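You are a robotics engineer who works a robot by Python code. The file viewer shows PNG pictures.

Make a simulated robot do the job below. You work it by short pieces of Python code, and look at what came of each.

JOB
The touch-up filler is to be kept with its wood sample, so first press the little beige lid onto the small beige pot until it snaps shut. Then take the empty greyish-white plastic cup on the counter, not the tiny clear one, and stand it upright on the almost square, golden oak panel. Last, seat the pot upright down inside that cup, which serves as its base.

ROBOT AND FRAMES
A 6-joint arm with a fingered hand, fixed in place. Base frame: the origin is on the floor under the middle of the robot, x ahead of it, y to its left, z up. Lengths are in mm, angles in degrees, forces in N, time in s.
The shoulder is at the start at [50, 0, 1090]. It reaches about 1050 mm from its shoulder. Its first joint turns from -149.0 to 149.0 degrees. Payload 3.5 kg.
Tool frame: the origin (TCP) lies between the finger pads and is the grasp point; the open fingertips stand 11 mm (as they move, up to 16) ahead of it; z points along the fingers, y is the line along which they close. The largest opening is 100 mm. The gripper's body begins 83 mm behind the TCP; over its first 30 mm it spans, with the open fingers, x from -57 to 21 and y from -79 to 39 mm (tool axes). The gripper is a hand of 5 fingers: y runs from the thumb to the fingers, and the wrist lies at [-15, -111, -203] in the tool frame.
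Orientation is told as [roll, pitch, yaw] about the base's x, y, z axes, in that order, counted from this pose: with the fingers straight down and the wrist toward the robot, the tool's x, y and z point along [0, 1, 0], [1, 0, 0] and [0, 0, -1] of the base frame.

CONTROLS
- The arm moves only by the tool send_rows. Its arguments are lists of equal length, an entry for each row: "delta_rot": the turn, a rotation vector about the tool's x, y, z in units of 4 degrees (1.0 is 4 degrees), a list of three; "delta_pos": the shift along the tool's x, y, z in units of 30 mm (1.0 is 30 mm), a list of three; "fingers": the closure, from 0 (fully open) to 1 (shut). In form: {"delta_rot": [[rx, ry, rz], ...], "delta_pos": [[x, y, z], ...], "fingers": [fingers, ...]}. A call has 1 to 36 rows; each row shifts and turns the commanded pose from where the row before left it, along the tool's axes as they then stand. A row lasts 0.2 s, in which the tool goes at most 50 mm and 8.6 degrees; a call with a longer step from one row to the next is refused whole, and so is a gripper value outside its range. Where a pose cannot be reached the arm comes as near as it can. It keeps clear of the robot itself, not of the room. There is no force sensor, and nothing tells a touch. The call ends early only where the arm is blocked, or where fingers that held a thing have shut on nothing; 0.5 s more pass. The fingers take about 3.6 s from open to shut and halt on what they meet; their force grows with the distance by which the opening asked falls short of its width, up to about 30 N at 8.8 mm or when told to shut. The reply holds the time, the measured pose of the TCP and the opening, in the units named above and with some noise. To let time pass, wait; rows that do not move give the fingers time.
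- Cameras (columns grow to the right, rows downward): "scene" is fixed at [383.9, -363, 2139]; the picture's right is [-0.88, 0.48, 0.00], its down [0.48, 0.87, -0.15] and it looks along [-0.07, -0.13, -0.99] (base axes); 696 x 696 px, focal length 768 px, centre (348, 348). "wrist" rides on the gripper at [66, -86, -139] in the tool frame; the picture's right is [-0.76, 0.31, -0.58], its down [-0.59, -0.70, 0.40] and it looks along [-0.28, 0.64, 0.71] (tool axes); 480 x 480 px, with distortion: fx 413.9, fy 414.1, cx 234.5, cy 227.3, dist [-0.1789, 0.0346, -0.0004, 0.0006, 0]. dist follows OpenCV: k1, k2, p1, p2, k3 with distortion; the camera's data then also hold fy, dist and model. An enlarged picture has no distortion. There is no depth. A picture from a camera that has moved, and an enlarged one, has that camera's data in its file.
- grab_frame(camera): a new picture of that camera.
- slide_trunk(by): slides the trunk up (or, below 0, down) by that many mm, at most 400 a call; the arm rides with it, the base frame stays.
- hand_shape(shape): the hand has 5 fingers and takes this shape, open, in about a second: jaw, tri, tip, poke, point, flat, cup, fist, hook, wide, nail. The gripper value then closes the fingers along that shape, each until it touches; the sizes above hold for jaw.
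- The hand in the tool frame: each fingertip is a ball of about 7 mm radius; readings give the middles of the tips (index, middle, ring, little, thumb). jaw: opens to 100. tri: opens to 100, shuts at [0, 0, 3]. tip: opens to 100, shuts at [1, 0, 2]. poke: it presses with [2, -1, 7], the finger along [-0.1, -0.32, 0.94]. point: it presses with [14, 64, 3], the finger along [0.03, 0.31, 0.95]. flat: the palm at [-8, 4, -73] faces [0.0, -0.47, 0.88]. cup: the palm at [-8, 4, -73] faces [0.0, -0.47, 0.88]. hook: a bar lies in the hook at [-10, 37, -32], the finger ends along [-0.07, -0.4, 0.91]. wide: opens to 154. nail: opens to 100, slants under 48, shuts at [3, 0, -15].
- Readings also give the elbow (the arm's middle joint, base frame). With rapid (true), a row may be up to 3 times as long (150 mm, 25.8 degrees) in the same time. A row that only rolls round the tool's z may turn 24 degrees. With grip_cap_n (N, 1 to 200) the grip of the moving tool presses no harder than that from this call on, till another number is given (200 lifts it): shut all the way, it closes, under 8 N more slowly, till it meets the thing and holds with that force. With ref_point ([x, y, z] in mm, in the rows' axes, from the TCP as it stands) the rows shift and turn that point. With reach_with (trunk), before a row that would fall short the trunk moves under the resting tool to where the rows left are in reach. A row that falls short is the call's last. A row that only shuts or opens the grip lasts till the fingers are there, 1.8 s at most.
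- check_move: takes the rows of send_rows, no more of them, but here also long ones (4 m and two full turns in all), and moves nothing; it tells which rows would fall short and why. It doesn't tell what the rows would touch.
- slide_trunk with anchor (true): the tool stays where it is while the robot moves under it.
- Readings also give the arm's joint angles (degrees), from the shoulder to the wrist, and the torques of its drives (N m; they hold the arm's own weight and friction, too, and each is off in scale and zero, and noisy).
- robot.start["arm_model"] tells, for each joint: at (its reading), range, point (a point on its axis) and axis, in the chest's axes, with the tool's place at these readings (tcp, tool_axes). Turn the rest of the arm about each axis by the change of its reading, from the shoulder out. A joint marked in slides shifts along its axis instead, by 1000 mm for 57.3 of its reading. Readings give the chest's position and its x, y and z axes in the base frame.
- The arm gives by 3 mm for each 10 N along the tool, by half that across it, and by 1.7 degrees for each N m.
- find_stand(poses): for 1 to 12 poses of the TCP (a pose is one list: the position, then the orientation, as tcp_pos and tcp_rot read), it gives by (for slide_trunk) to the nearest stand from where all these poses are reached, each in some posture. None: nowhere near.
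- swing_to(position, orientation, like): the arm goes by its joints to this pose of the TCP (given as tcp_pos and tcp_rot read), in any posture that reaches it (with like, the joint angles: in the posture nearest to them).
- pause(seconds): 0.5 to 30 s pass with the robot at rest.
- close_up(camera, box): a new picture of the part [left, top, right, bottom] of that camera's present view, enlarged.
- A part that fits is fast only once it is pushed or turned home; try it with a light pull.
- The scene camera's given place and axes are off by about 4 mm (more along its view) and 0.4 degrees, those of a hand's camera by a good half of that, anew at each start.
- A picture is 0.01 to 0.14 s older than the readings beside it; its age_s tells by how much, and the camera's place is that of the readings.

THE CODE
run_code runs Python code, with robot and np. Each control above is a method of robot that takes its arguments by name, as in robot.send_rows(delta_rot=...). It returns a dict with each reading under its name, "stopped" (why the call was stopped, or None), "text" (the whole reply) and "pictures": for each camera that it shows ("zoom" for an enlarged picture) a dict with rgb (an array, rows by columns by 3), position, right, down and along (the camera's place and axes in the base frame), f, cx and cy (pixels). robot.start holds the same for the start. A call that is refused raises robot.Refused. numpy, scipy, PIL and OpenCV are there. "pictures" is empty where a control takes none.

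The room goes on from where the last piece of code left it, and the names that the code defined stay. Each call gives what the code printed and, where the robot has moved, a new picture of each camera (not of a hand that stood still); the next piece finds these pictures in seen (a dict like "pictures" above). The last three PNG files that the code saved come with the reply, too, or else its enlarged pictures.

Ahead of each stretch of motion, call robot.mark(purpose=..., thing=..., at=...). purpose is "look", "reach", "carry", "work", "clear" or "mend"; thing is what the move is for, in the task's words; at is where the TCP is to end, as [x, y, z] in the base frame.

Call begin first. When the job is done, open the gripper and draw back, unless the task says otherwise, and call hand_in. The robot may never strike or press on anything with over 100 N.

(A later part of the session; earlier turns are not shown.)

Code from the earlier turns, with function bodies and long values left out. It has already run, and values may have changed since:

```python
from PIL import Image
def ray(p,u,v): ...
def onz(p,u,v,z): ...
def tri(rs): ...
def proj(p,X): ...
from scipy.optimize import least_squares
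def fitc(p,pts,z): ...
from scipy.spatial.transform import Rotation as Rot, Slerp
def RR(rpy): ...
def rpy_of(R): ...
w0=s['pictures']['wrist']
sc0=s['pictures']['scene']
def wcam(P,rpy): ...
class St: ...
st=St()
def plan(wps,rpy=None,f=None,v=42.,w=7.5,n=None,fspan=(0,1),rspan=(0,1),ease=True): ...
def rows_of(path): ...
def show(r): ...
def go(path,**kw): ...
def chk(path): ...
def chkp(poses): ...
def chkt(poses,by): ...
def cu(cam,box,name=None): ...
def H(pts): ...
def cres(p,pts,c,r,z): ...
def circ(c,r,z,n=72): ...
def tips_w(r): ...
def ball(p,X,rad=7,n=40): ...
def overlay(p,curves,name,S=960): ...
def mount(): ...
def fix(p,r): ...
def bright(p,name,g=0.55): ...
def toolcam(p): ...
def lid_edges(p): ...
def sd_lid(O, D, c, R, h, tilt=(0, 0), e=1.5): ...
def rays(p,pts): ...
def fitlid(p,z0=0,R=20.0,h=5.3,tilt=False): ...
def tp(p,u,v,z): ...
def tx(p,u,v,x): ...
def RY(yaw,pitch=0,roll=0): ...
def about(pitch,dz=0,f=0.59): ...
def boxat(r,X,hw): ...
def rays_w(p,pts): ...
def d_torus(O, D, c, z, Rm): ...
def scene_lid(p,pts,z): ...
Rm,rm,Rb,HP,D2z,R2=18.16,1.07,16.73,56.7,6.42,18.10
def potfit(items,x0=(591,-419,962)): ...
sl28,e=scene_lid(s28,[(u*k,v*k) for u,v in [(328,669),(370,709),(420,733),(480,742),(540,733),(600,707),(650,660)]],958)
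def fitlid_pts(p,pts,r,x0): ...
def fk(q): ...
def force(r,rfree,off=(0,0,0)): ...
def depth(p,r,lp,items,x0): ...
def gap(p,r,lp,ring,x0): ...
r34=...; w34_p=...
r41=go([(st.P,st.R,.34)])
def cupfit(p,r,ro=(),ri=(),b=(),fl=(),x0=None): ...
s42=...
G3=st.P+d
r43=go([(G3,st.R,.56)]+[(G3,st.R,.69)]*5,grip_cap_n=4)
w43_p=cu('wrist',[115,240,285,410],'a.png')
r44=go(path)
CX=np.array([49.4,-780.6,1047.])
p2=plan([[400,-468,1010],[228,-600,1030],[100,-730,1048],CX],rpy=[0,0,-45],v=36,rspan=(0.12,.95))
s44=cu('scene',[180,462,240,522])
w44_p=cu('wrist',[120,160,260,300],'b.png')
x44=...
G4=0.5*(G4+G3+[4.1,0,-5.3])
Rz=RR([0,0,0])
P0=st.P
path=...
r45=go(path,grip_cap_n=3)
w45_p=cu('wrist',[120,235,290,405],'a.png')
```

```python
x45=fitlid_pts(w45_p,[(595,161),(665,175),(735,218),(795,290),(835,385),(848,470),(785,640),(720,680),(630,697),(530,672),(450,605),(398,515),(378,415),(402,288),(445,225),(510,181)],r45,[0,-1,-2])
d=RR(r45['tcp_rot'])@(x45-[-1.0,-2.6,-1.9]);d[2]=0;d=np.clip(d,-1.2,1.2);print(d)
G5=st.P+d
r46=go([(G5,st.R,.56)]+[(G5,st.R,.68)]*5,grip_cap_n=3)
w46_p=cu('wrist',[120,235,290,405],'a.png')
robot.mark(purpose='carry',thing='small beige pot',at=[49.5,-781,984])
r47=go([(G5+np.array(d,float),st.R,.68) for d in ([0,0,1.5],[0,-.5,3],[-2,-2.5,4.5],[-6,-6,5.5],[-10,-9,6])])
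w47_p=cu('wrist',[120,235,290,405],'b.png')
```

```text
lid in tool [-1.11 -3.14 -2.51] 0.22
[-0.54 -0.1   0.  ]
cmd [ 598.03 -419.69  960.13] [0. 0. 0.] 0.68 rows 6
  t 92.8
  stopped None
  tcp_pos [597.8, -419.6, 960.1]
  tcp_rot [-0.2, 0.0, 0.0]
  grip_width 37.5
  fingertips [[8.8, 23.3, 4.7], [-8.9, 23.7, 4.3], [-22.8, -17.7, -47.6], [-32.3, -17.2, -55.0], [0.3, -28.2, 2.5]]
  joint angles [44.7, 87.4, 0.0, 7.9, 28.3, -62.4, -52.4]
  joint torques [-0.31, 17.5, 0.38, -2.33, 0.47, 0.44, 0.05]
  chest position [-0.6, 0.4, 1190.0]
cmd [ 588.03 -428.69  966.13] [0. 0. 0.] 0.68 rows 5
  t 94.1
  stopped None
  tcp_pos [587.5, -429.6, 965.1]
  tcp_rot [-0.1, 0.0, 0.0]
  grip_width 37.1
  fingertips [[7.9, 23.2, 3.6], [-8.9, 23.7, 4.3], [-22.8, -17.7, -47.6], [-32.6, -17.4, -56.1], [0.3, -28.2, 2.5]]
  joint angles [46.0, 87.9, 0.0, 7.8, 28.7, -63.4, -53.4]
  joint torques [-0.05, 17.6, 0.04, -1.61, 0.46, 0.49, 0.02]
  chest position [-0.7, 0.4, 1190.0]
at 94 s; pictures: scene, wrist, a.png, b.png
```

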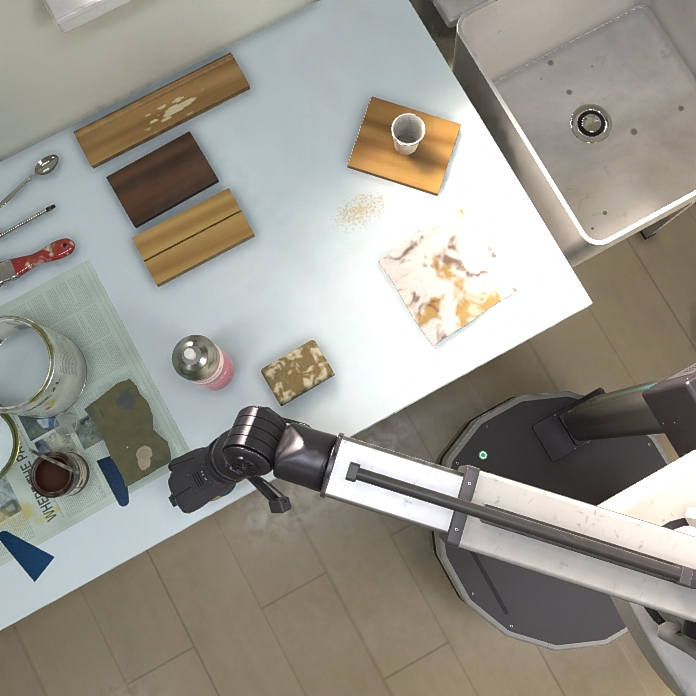

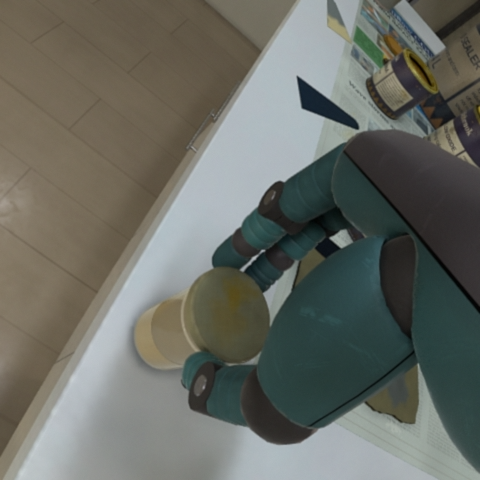

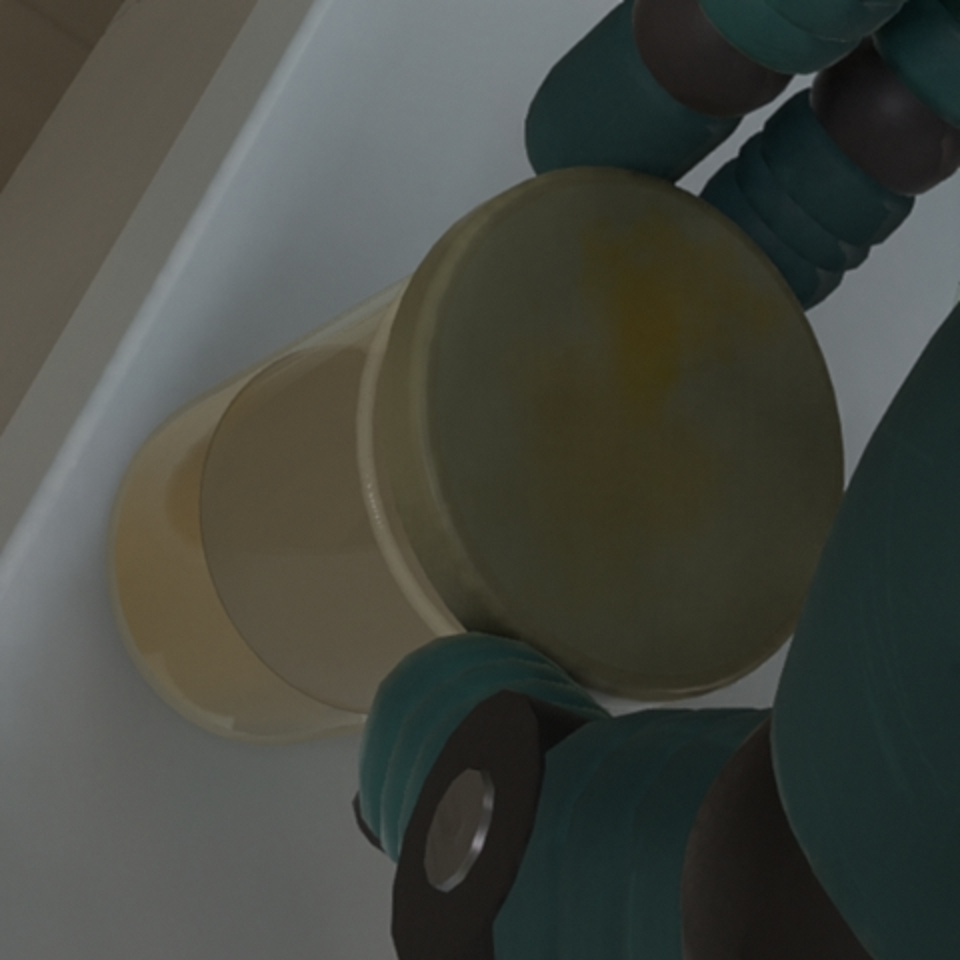

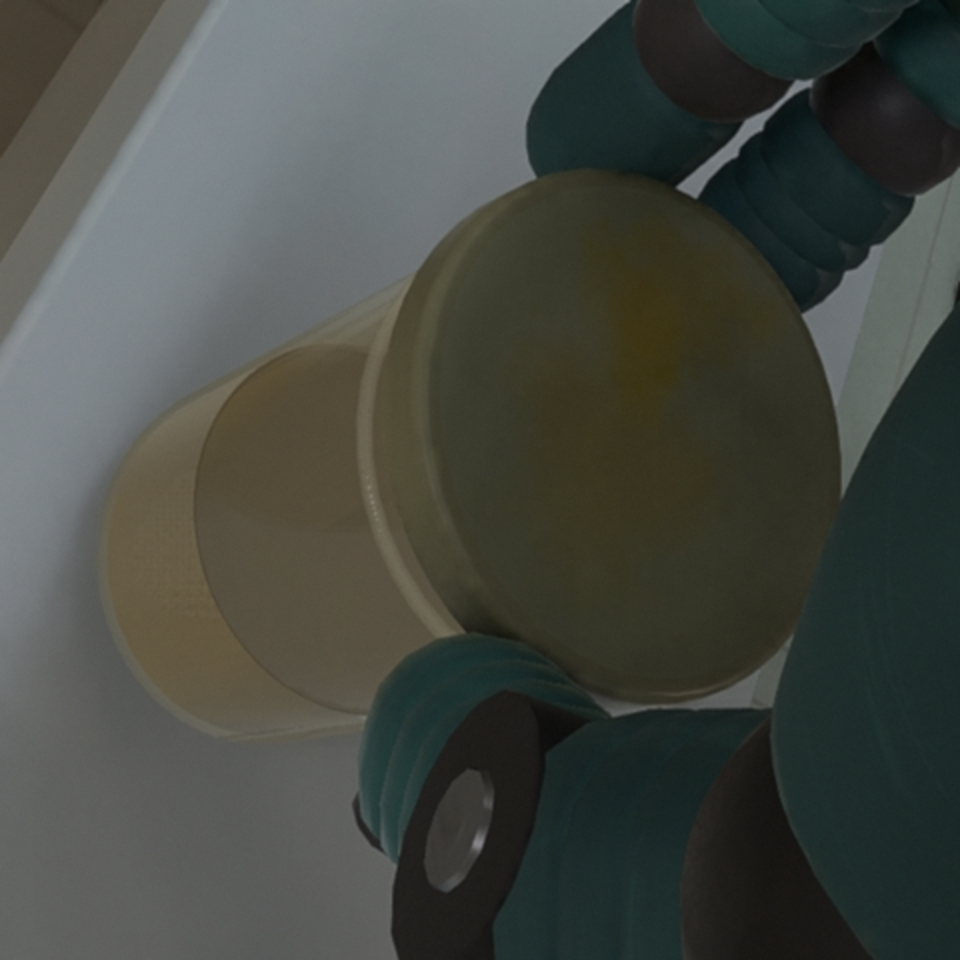

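```python
CX=np.array([50.3,-781.6,1042.])
p2=plan([[500,-448,982],[405,-470,1004],[228,-600,1020],[105,-725,1042],CX],rpy=[-2,0.5,-45],v=33,rspan=(0.25,.95))
c=robot.check_move(**rows_of(p2))['text'];print(len(p2),c)
if c.startswith('every row'):
    r48=go(p2)
    w48_p=cu('wrist',[120,235,290,405],'a.png')
    w48_c=cu('wrist',[70,245,240,415],'b.png')
    s48=cu('scene',[365,75,455,165],'c.png')
```

```text
23 every row is in reach
fingertips at the last pose, as now bent (base frame): [[73.0, -793.0, 1038.0], [61.0, -806.0, 1039.0], [24.0, -785.0, 1092.0], [18.0, -792.0, 1100.0], [31.0, -762.0, 1040.0]]
cmd [  50.3 -781.6 1042. ] [ -2.    0.5 -45. ] 0.68 rows 23
  t 99.6
  stopped None
  tcp_pos [50.9, -782.4, 1042.5]
  tcp_rot [-2.2, 0.6, -44.9]
  grip_width 36.1
  fingertips [[9.0, 23.1, 4.3], [-8.9, 23.9, 3.7], [-22.8, -17.7, -47.6], [-32.6, -17.4, -56.1], [1.0, -27.9, 1.3]]
  joint angles [96.4, 94.6, 0.0, 13.5, 28.1, -70.9, -56.0]
  joint torques [0.26, 20.59, -0.01, 1.69, 0.53, 0.38, 0.03]
  chest position [-1.4, -0.5, 1189.6]
at 100 s; pictures: scene, wrist, a.png, b.png, c.png
```

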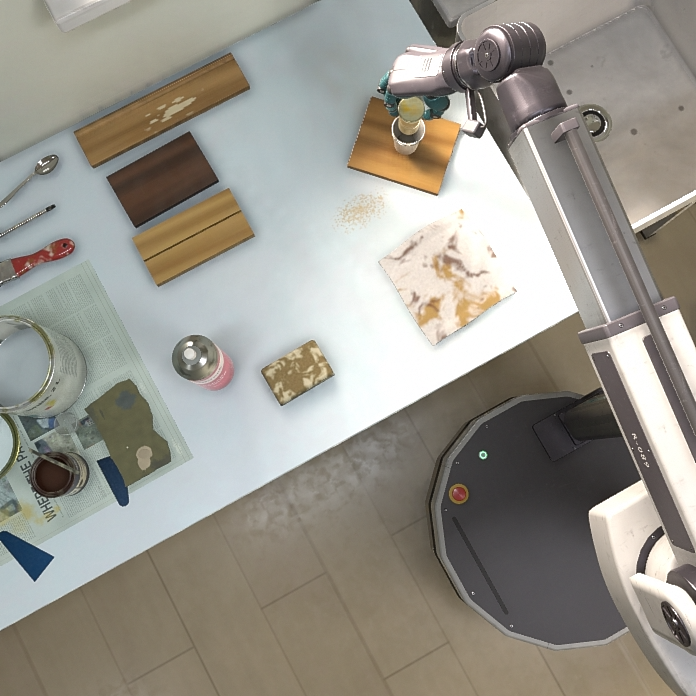

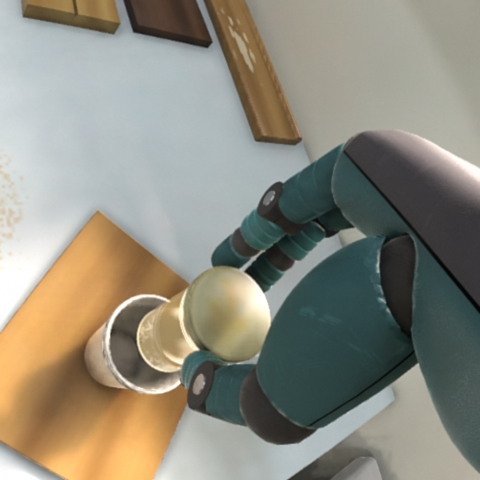

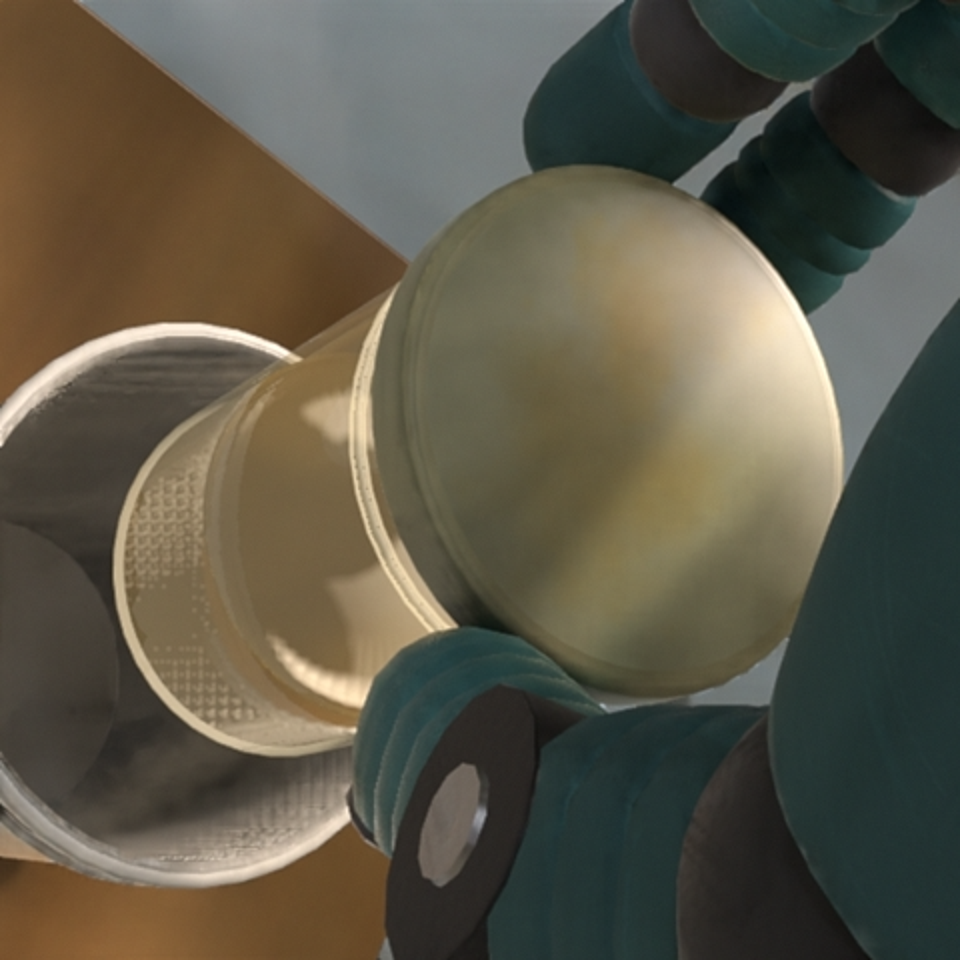

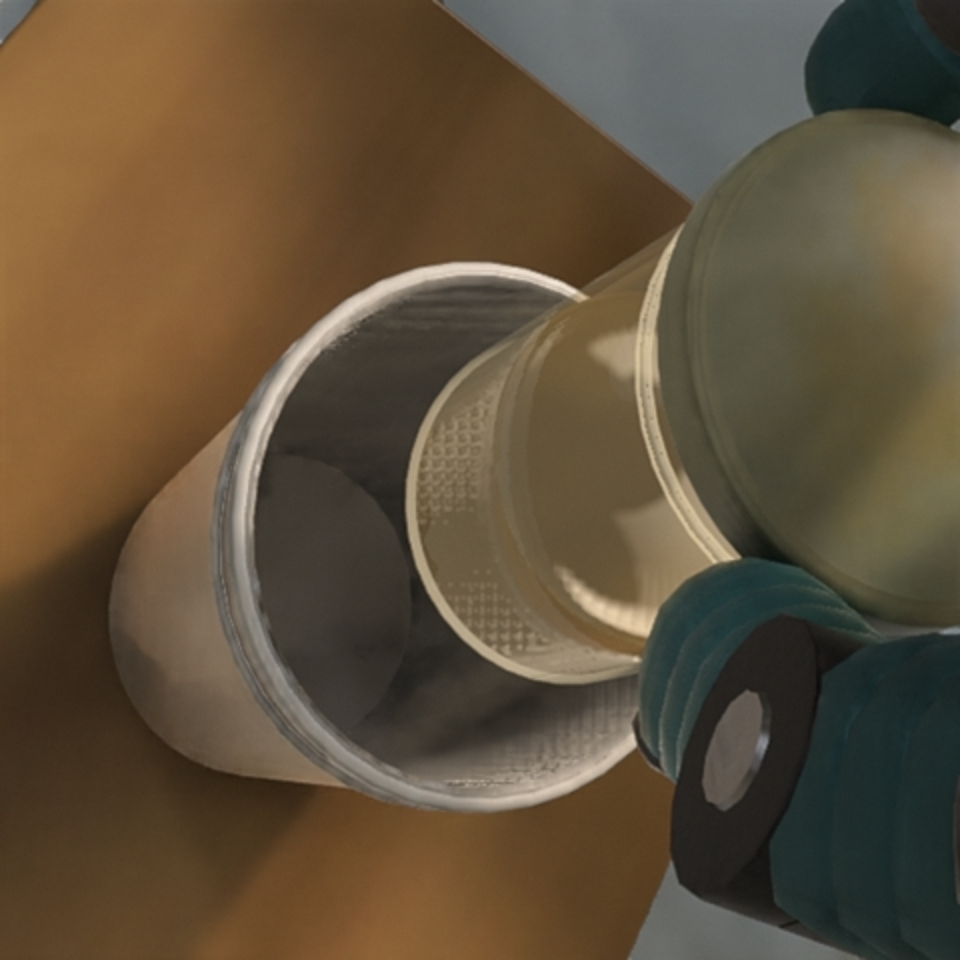

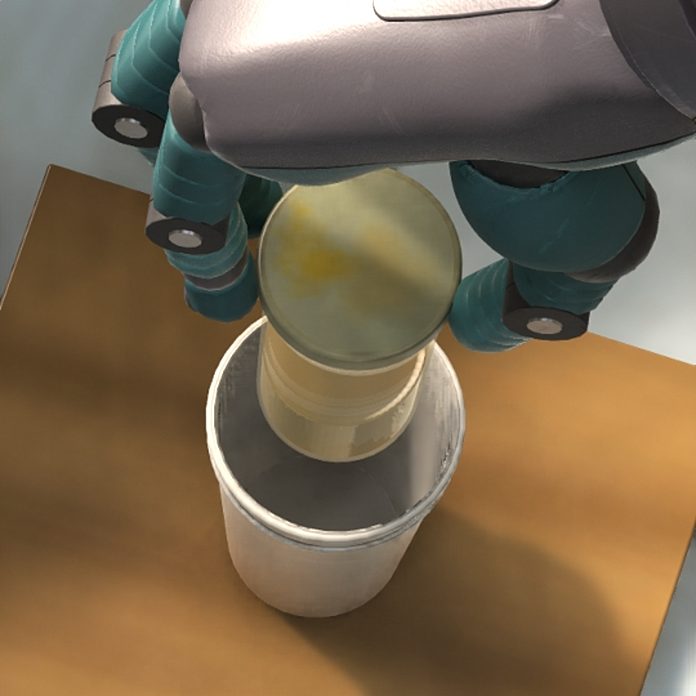

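```python
cw48,ct48=cupfit(w48_c,r48,ro=[(470,261),(530,270),(580,292),(400,273),(330,312),(275,368),(230,510),(243,610),(290,710),(360,775),(480,813),(560,797),(630,752)],ri=[(254,520),(266,620),(310,702),(370,755),(262,450)],b=[(108,610),(122,680),(165,740),(215,770),(120,555)],fl=[(300,456),(360,490),(398,545),(410,610),(395,680)])
q=fix(w48_p,r48);Fm=np.diag([1,-1,-1.])
O,Dl=rays_w(q,H([(590,164),(680,185),(745,235),(805,315),(835,400),(843,470),(780,645),(720,685),(635,704),(520,177),(455,218),(398,288),(371,410),(390,515),(435,600)]))
_,Db=rays_w(q,H([(112,570),(130,650),(180,717),(240,751),(290,757),(125,495),(165,437)]))
_,Dr=rays_w(q,H([(356,420),(368,520),(410,600),(368,345)]))
def f(x):
    M=Rot.from_rotvec([x[3],x[4],0],degrees=True).as_matrix();Ol=M.T@(O-x[:3])
    return np.r_[sd_lid(Fm@Ol,Dl@M@Fm,np.zeros(3),20,5.4),d_torus(Ol,Db@M,np.zeros(2),1.1-HP+1,Rb-1)-1,d_torus(Ol,Dr@M,np.zeros(2),-5.3,R2)]
o=least_squares(f,[48,-781,1044.5,.1,.1]);M=Rot.from_rotvec([o.x[3],o.x[4],0],degrees=True).as_matrix()
lidW=o.x[:3];baseW=lidW+M@[0,0,1.1-HP];print(o.x,np.std(o.fun).round(2),'base',baseW,'cup-base',cw48-baseW,'cup-lid',cw48-lidW)
# scene cross-check
zc=974.8-2.9
print('scene cup',fitc(s42,[(215,337),(548,337),(381,181),(381,497)],zc),'pot base',fitc(s48,[(272,425),(300,452),(337,463),(375,454),(405,430)],baseW[2]-2.9+.5),'lid',fitc(s48,[(258,264),(462,264),(290,192),(430,192)],lidW[2]-2.9+3.5))
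print(tips_w(r48))
```

```text
cup [  46.84 -781.43  975.43] tool [ 0.4  -2.86 67.13] 0.31
[  47.75 -780.43 1044.79   -2.18    1.46] 0.12 base [  46.33 -782.55  989.25] cup-base [  0.51   1.12 -13.81] cup-lid [ -0.91  -1.   -69.36]
scene cup (array([  43.29, -782.34]), np.float64(53.85), 0.04) pot base (array([  43.8 , -782.11]), np.float64(32.0), 0.09) lid (array([  44.62, -781.7 ]), np.float64(39.86), 0.07)
[[  73.46 -792.42 1037.62]
 [  61.43 -805.64 1038.89]
 [  23.93 -785.11 1091.12]
 [  17.53 -792.09 1099.99]
 [  31.8  -762.02 1041.45]]
at 100 s; pictures: none, as the robot has not moved
```

```python
P0=st.P+[-0.9,-0.7,0];Rf=RR([-0.6,0.2,-45])
robot.mark(purpose='carry',thing='small beige pot',at=(P0+[0,0,-56.5]).round(1).tolist())
r49=go([(P0+[0,0,-z],Rf,.68) for z in (5,15,27,38,47,53,56.5)])
force(r49,[r48],(0,0,-10))
w49_p=cu('wrist',[110,225,300,415],'a.png')
s49=cu('scene',[370,95,440,165],'b.png')
```

```text
cmd [  49.4 -782.3  985.5] [ -0.6   0.2 -45. ] 0.68 rows 7
  t 101.4
  stopped None
  tcp_pos [49.0, -783.2, 986.9]
  tcp_rot [-0.9, 0.4, -44.9]
  grip_width 34.7
  fingertips [[9.0, 23.1, 4.3], [-8.9, 23.9, 3.7], [-22.8, -17.7, -47.6], [-32.6, -17.4, -56.1], [0.2, -27.8, 2.2]]
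  joint angles [96.7, 90.1, 0.0, 13.6, 29.8, -67.8, -58.2]
  joint torques [-0.12, 20.44, 0.56, -0.56, 0.47, 0.42, 0.1]
  chest position [-1.4, -0.5, 1189.6]
force on hand [-0.13  0.18  0.43] res [ 0.28 -0.15 -0.57  0.17  0.05 -0.03 -0.07]
at 101 s; pictures: scene, wrist, a.png, b.png
```

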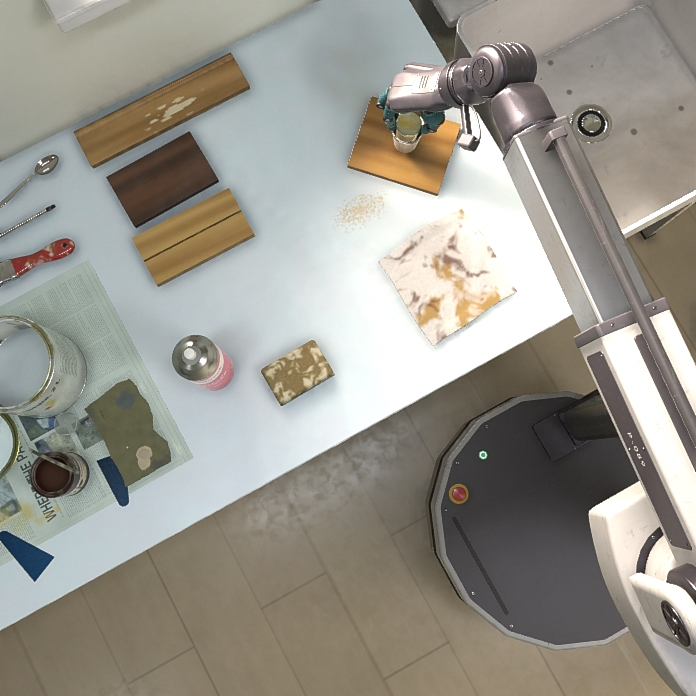

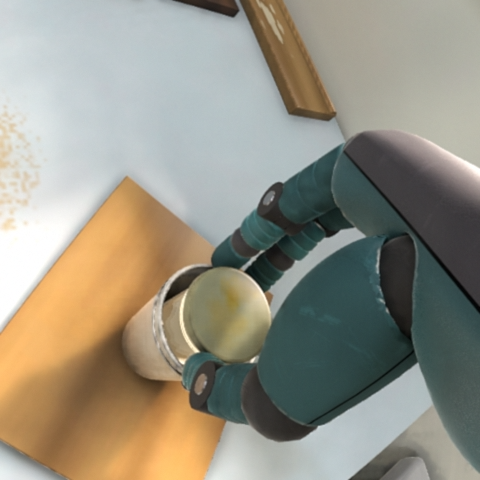

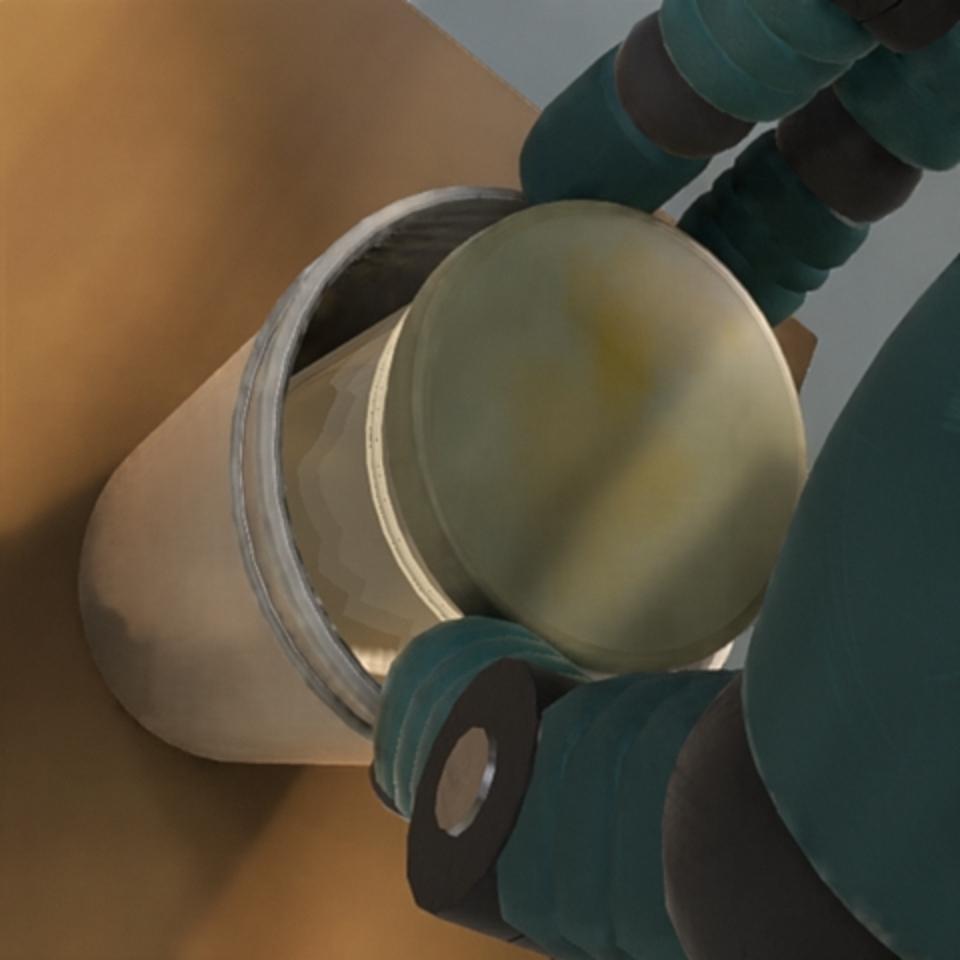

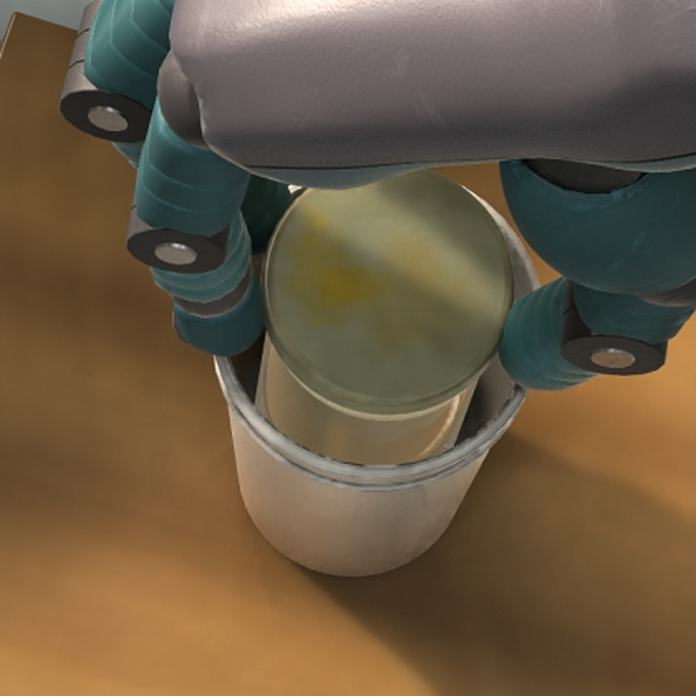

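```python
cw49,ct49=cupfit(w49_p,r49,ro=[(465,185),(518,190),(400,200),(340,235),(295,285),(245,470),(260,570),(305,665),(365,725)],ri=[(280,450),(295,550),(335,637),(378,685),(290,375)],b=[(78,585),(95,665),(150,732),(215,761),(97,500)])
q=fix(w49_p,r49)
O,Dl=rays_w(q,H([(580,199),(660,218),(720,262),(772,332),(798,405),(806,470),(750,625),(695,662),(520,209),(460,247),(410,310),(385,420),(400,510),(440,588)]))
o2=least_squares(lambda x:sd_lid(Fm@(O-x),Dl@Fm,np.zeros(3),20,5.4),[46,-782,989]);print('lid',o2.x,'cup-lid',cw49-o2.x)
for nm,p,r,uv in (('41',None,r41,(139,168)),('49',None,r49,(127,176)),('48',None,r48,(100,211))): print('panel corner',nm,onz(fix(w0,r),*uv,916.4))
print('scene base',fitc(s42,[(246,515),(275,563),(315,588),(358,595),(405,585),(445,552)],914),fitc(s49,[(241,500),(270,546),(310,570),(353,576),(400,566),(440,533)],914))
print('scene lid',fitc(s49,[(261,282),(513,282),(300,195),(475,195)],989.5))
overlay(q,[circ(cw49[:2],25.64,cw49[2]),circ(cw49[:2],18.85,cw49[2]-58.2)],'a.png')
```

```text
cup [  45.3  -783.29  974.88] tool [-2.48 -2.47 12.07] 0.2
lid [  45.36 -780.8   989.78] cup-lid [ -0.05  -2.49 -14.9 ]
panel corner 41 [ 149.64 -795.57  916.4 ]
panel corner 49 [ 149.15 -795.79  916.4 ]
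panel corner 48 [ 149.18 -798.34  916.4 ]
scene base (array([  43.59, -781.98]), np.float64(37.85), 0.05) (array([  42.79, -785.42]), np.float64(38.07), 0.07)
scene lid (array([  42.79, -784.07]), np.float64(40.13), 0.1)
at 101 s; pictures: a.png
```

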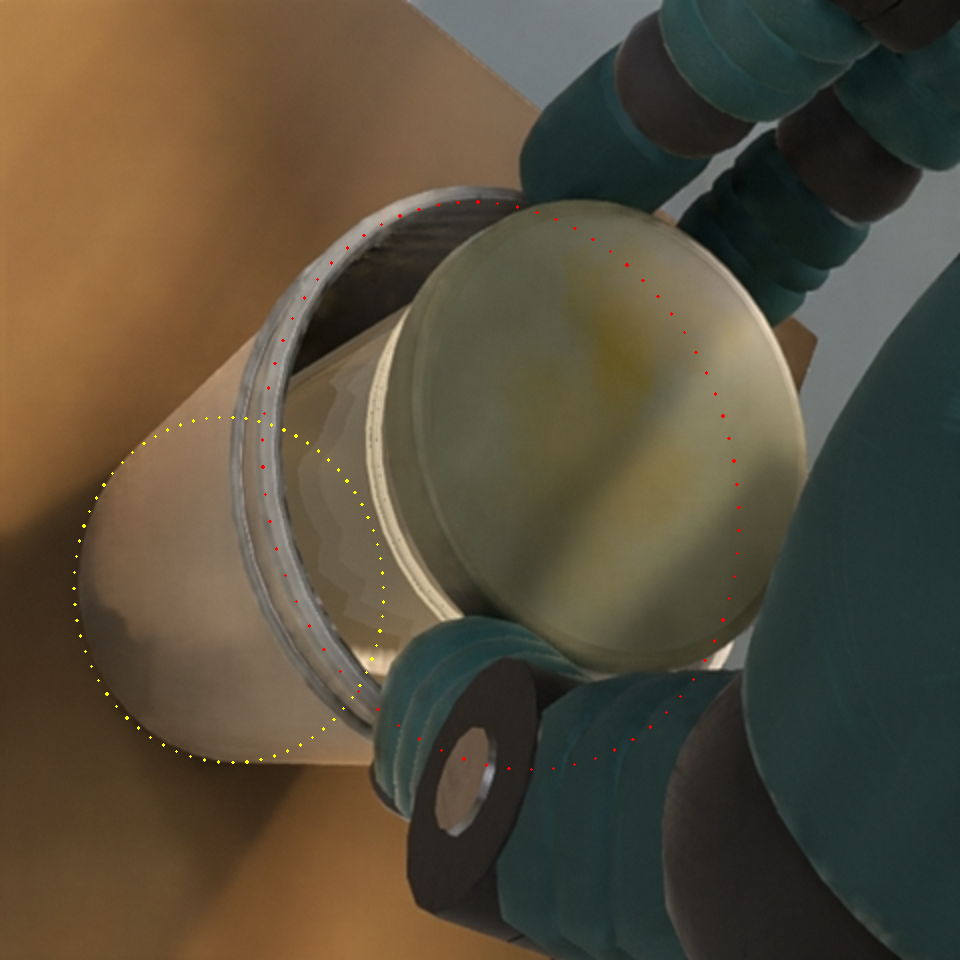

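```python
P1=st.P+[0,-0.7,-1.3]
robot.mark(purpose='clear',thing='small beige pot',at=P1.round(1).tolist())
r50=go([(P1,Rf,.68),(P1,Rf,.68),(P1,Rf,.62),(P1,Rf,.58),(P1,Rf,.52)])
w50_p=cu('wrist',[110,225,300,415],'a.png')
s50=cu('scene',[370,95,440,165],'b.png')
```

```text
cmd [  49.4 -783.   984.2] [ -0.6   0.2 -45. ] 0.52 rows 5
  t 103.4
  stopped None
  tcp_pos [49.5, -782.9, 985.8]
  tcp_rot [-0.9, 0.4, -44.9]
  grip_width 48.1
  fingertips [[9.0, 30.9, 4.1], [-9.7, 31.1, 3.9], [-24.0, -15.9, -40.9], [-32.4, -15.7, -50.1], [-0.3, -32.3, 2.6]]
  joint angles [96.7, 90.0, 0.0, 13.7, 29.8, -67.7, -58.2]
  joint torques [0.19, 20.47, 0.15, -0.51, 0.58, 0.41, 0.02]
  chest position [-1.4, -0.5, 1189.6]
at 103 s; pictures: scene, wrist, a.png, b.png
```

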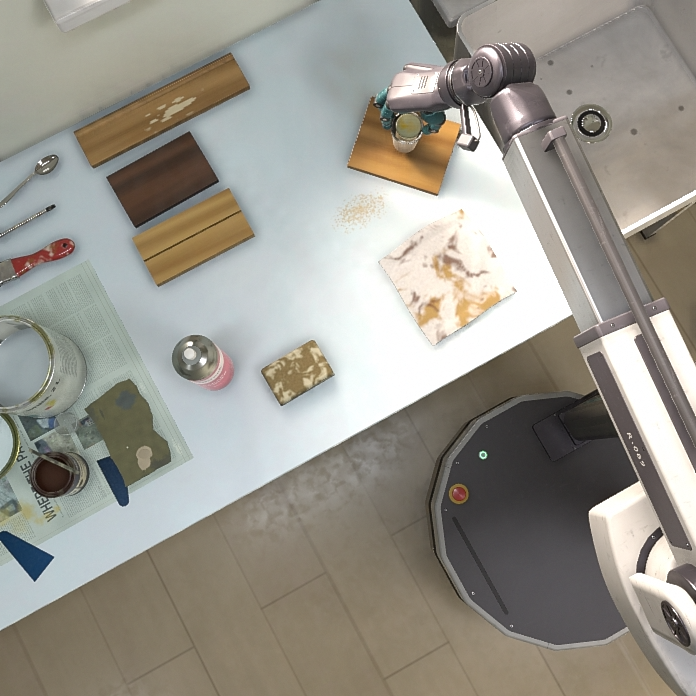

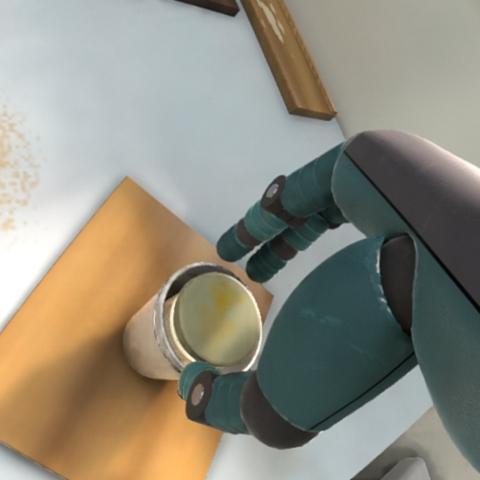

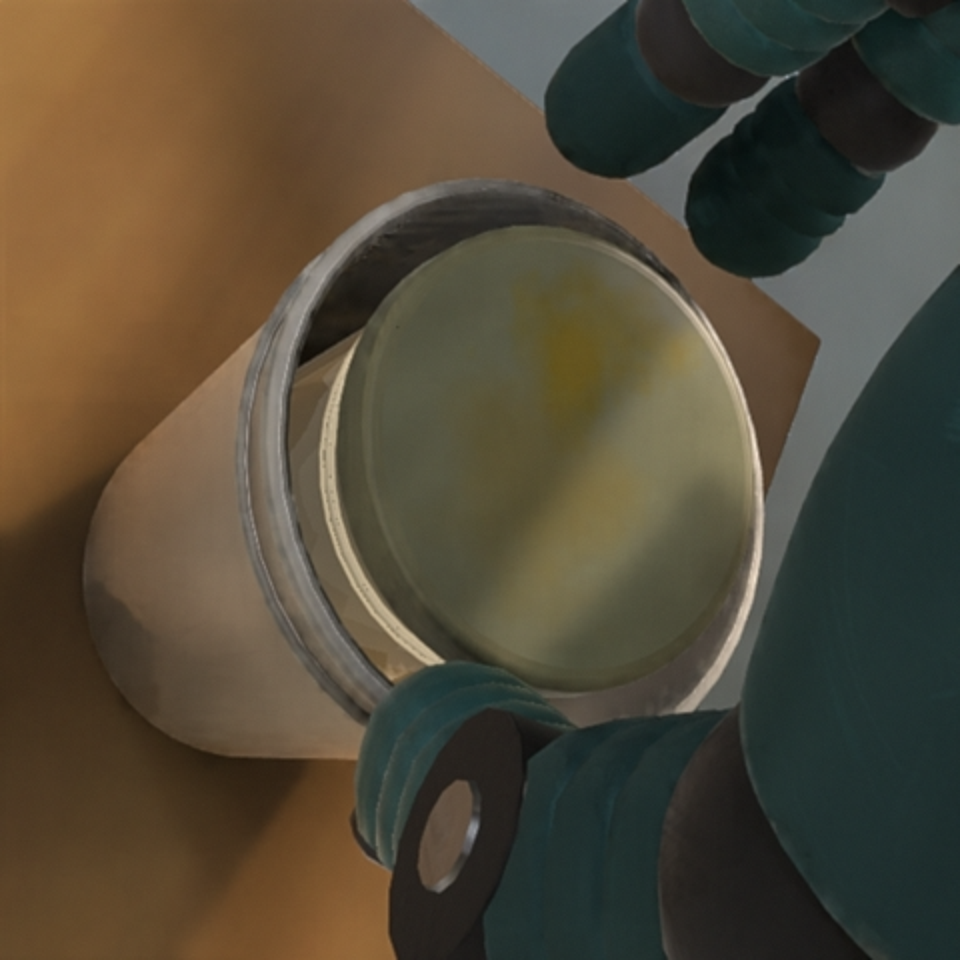

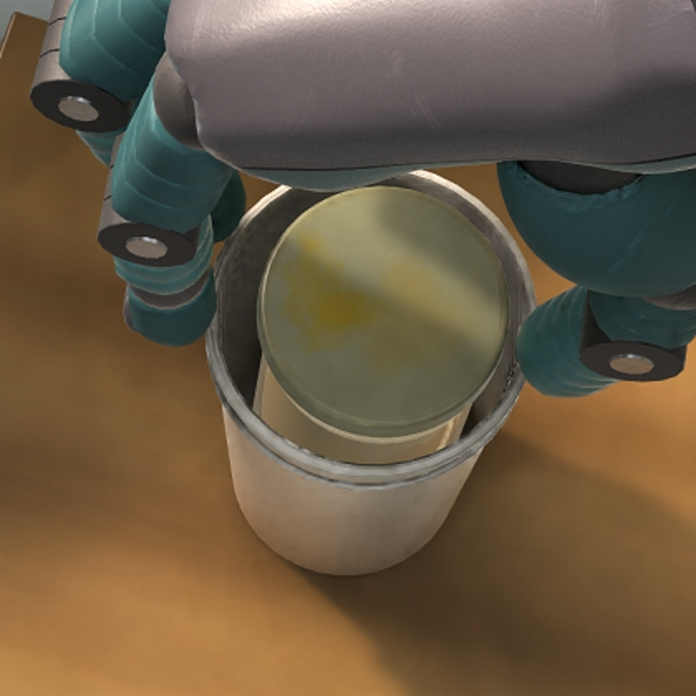

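```python
cw50,ct50=cupfit(w50_p,r50,ro=[(478,177),(550,189),(620,226),(675,277),(410,192),(350,226),(300,280),(250,460),(265,565),(310,658),(368,718),(763,510),(752,610),(725,675),(697,708)],ri=[(286,445),(300,545),(340,630),(392,686),(297,365)],b=[(82,580),(98,660),(152,727),(220,756),(102,492)])
q=fix(w50_p,r50)
O,Dl=rays_w(q,H([(530,225),(600,236),(660,270),(712,328),(742,395),(753,490),(738,570),(705,630),(655,672),(575,693),(505,678),(470,234),(410,268),(360,335),(335,440),(350,530),(395,605),(445,655)]))
_,Dr=rays_w(q,H([(327,460),(340,540),(380,612),(430,658),(335,390)]))
def f(x):
    M=Rot.from_rotvec([x[3],x[4],0],degrees=True).as_matrix();Ol=M.T@(O-x[:3])
    return np.r_[sd_lid(Fm@Ol,Dl@M@Fm,np.zeros(3),20,5.4),d_torus(Ol,Dr@M,np.zeros(2),-x[5],R2)]
o=least_squares(f,[45,-782,980,.1,.1,5.3]);print('lid',o.x,np.std(o.fun).round(2),'lid-cup',o.x[:3]-cw50,'base above floor',o.x[2]+1.1-HP-(cw50[2]-57.16))
print('scene cup',fitc(s50,[(236,500),(265,545),(305,569),(347,575),(395,565),(435,532)],914))
for z in (974,978,982): print(z,'scene lid',fitc(s50,[(260,305),(508,300),(385,184),(300,213),(470,213)],z))
X,e=tri([ray(s50,335,309),ray(q,567/2,350/2)]);print('stain',X,e)
X,e=tri([ray(s49,337,283),ray(fix(w49_p,r49),620/2,348/2)]);print('stain before release',X,e)
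w50_z=cu('wrist',[150,255,275,380],'a.png')
```

```text
cup [  45.96 -782.56  975.89] tool [-2.1  -2.68  9.97] 0.22
lid [  46.12 -780.96  980.72   -3.03   -0.04    6.1 ] 0.18 lid-cup [0.15 1.6  4.84] base above floor 6.396758260458
scene cup (array([  43.42, -786.04]), np.float64(38.17), 0.06)
974 scene lid (array([  40.23, -787.09]), np.float64(40.12), 0.2)
978 scene lid (array([  41.41, -785.63]), np.float64(39.98), 0.2)
982 scene lid (array([  42.59, -784.17]), np.float64(39.85), 0.2)
stain [  52.88 -783.66  986.92] [1.49, 1.49]
stain before release [  51.36 -786.12  991.63] [0.86, 0.86]
at 103 s; pictures: a.png
```

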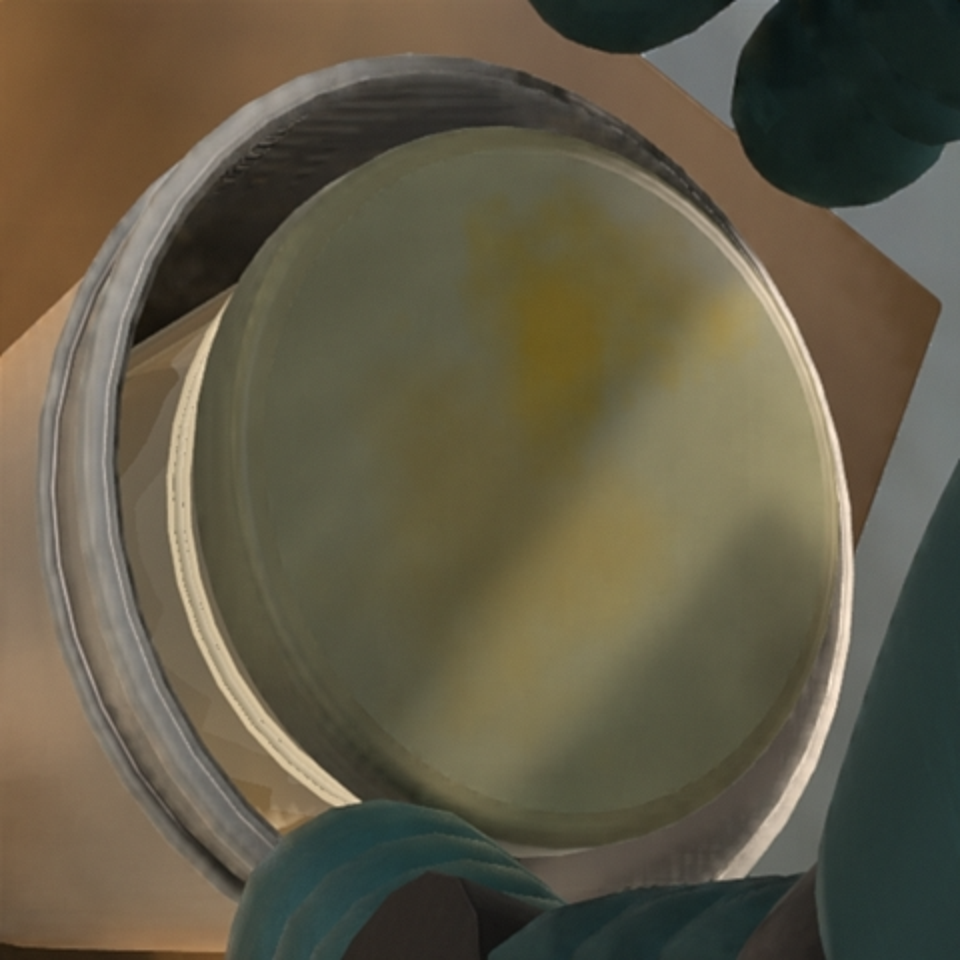

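```python
Rs_=RR([0.2,0,-45]);S=np.array([48.4,-782.2,0])
robot.mark(purpose='work',thing='small beige pot',at=[48.5,-782,992])
path=[(S+[.5,-.4,990],RR([-.2,.1,-45]),.52),(S+[0,0,996],Rs_,.54),(S+[0,0,996.5],Rs_,.6),(S+[0,0,996.5],Rs_,.85)]+[(S+[0,0,z],Rs_,.85) for z in (994,992.5,991.2,990)]
r51=go(path)
force(r51,[r50],(0,0,-10))
w51_p=cu('wrist',[110,225,300,415],'a.png')
s51=cu('scene',[370,95,440,165],'b.png')
```

```text
cmd [  48.4 -782.2  990. ] [  0.2   0.  -45. ] 0.85 rows 8
  t 107.0
  stopped None
  tcp_pos [49.7, -781.3, 991.1]
  tcp_rot [0.1, -0.1, -44.8]
  grip_width 15.2
  fingertips [[7.8, 14.1, 4.4], [-8.1, 13.9, 2.7], [-23.4, -17.0, -41.4], [-32.5, -15.0, -49.2], [-0.3, -15.1, 2.9]]
  joint angles [97.1, 90.4, 0.0, 13.7, 30.7, -68.7, -58.0]
  joint torques [0.08, 17.46, 0.3, -1.45, 0.26, -0.17, 0.11]
  chest position [-1.4, -0.2, 1189.7]
force on hand [-0.31 -1.56  3.53] res [-0.14 -0.06 -0.15 -0.47  0.    0.04 -0.08]
at 107 s; pictures: scene, wrist, a.png, b.png
```

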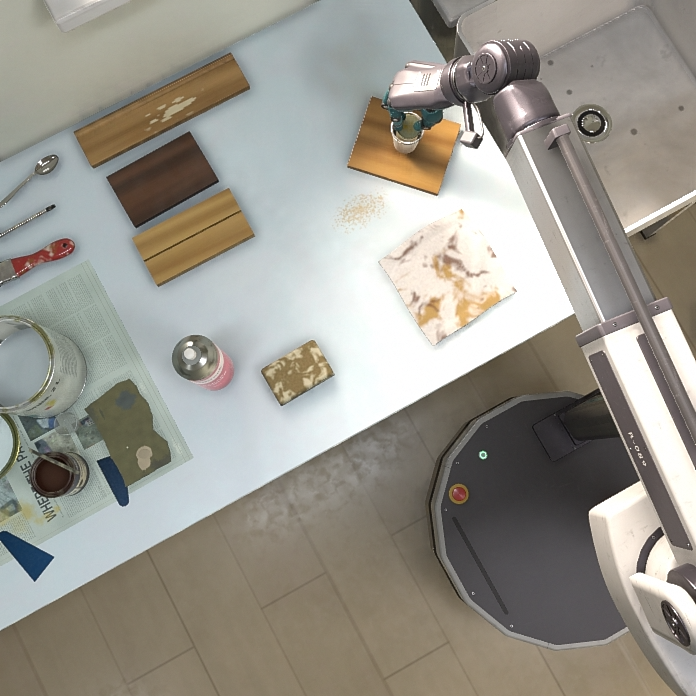

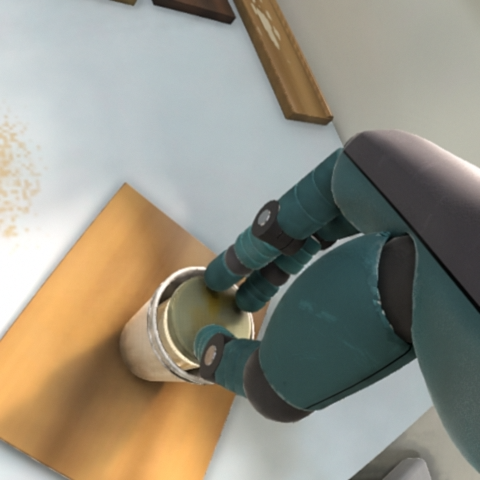

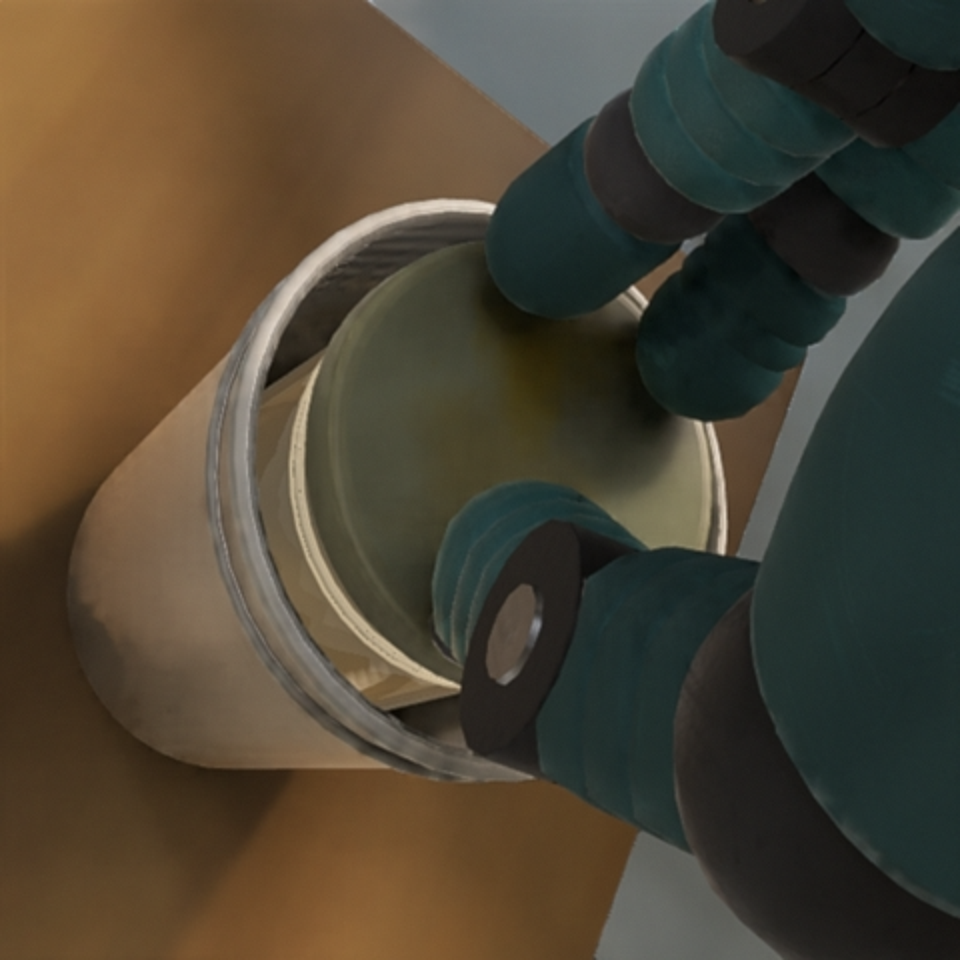

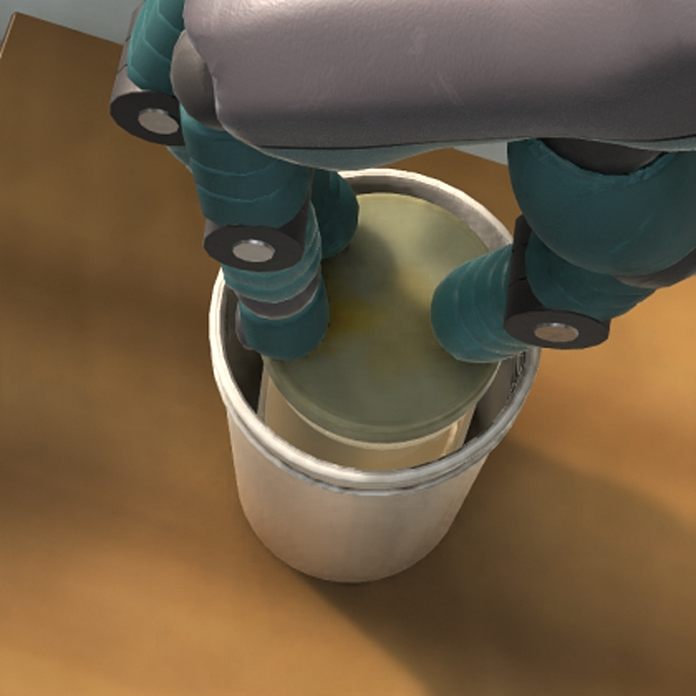

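```python
E=np.array([120,-680,1085.])
robot.mark(purpose='clear',thing='small beige pot',at=E.tolist())
P0=st.P;path=[(S+[0,0,994],Rs_,.85),(S+[0,0,1003],Rs_,.83)]
st.P=path[-1][0];p2=plan([S+[6,9,1035],E],f=0.0,v=28);st.P=P0
path=path+p2+[(E,Rs_,0.0)]
c=robot.check_move(**rows_of(path))['text'];print(c)
if c.startswith('every row'):
    r52=go(path)
    s52=cu('scene',[370,95,440,165],'a.png')
    sf=robot.grab_frame(camera='scene')['pictures']['scene']
    dd=np.abs(sf['rgb'].astype(int)-sc0['rgb'].astype(int)).max(2);Image.fromarray(np.clip(dd*3,0,255).astype(np.uint8)).save('b.png')
```

```text
every row is in reach
fingertips at the last pose, as now bent (base frame): [[137.0, -684.0, 1082.0], [124.0, -697.0, 1083.0], [92.0, -686.0, 1127.0], [87.0, -693.0, 1135.0], [110.0, -670.0, 1083.0]]
cmd [ 120. -680. 1085.] [  0.2   0.  -45. ] 0.0 rows 11
  t 109.7
  stopped None
  tcp_pos [120.2, -679.5, 1084.7]
  tcp_rot [0.3, 0.1, -44.8]
  grip_width 73.0
  fingertips [[8.7, 44.1, 3.2], [-8.2, 44.6, 4.1], [-23.4, -17.0, -41.4], [-32.5, -15.0, -49.2], [0.0, -44.8, 3.0]]
  joint angles [91.6, 99.2, 0.0, 8.1, 27.2, -74.0, -48.4]
  joint torques [0.61, 17.03, 0.27, 4.02, 0.55, 0.39, 0.01]
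  chest position [-1.2, -0.2, 1189.6]
at 110 s; pictures: scene, wrist, a.png, b.png
```

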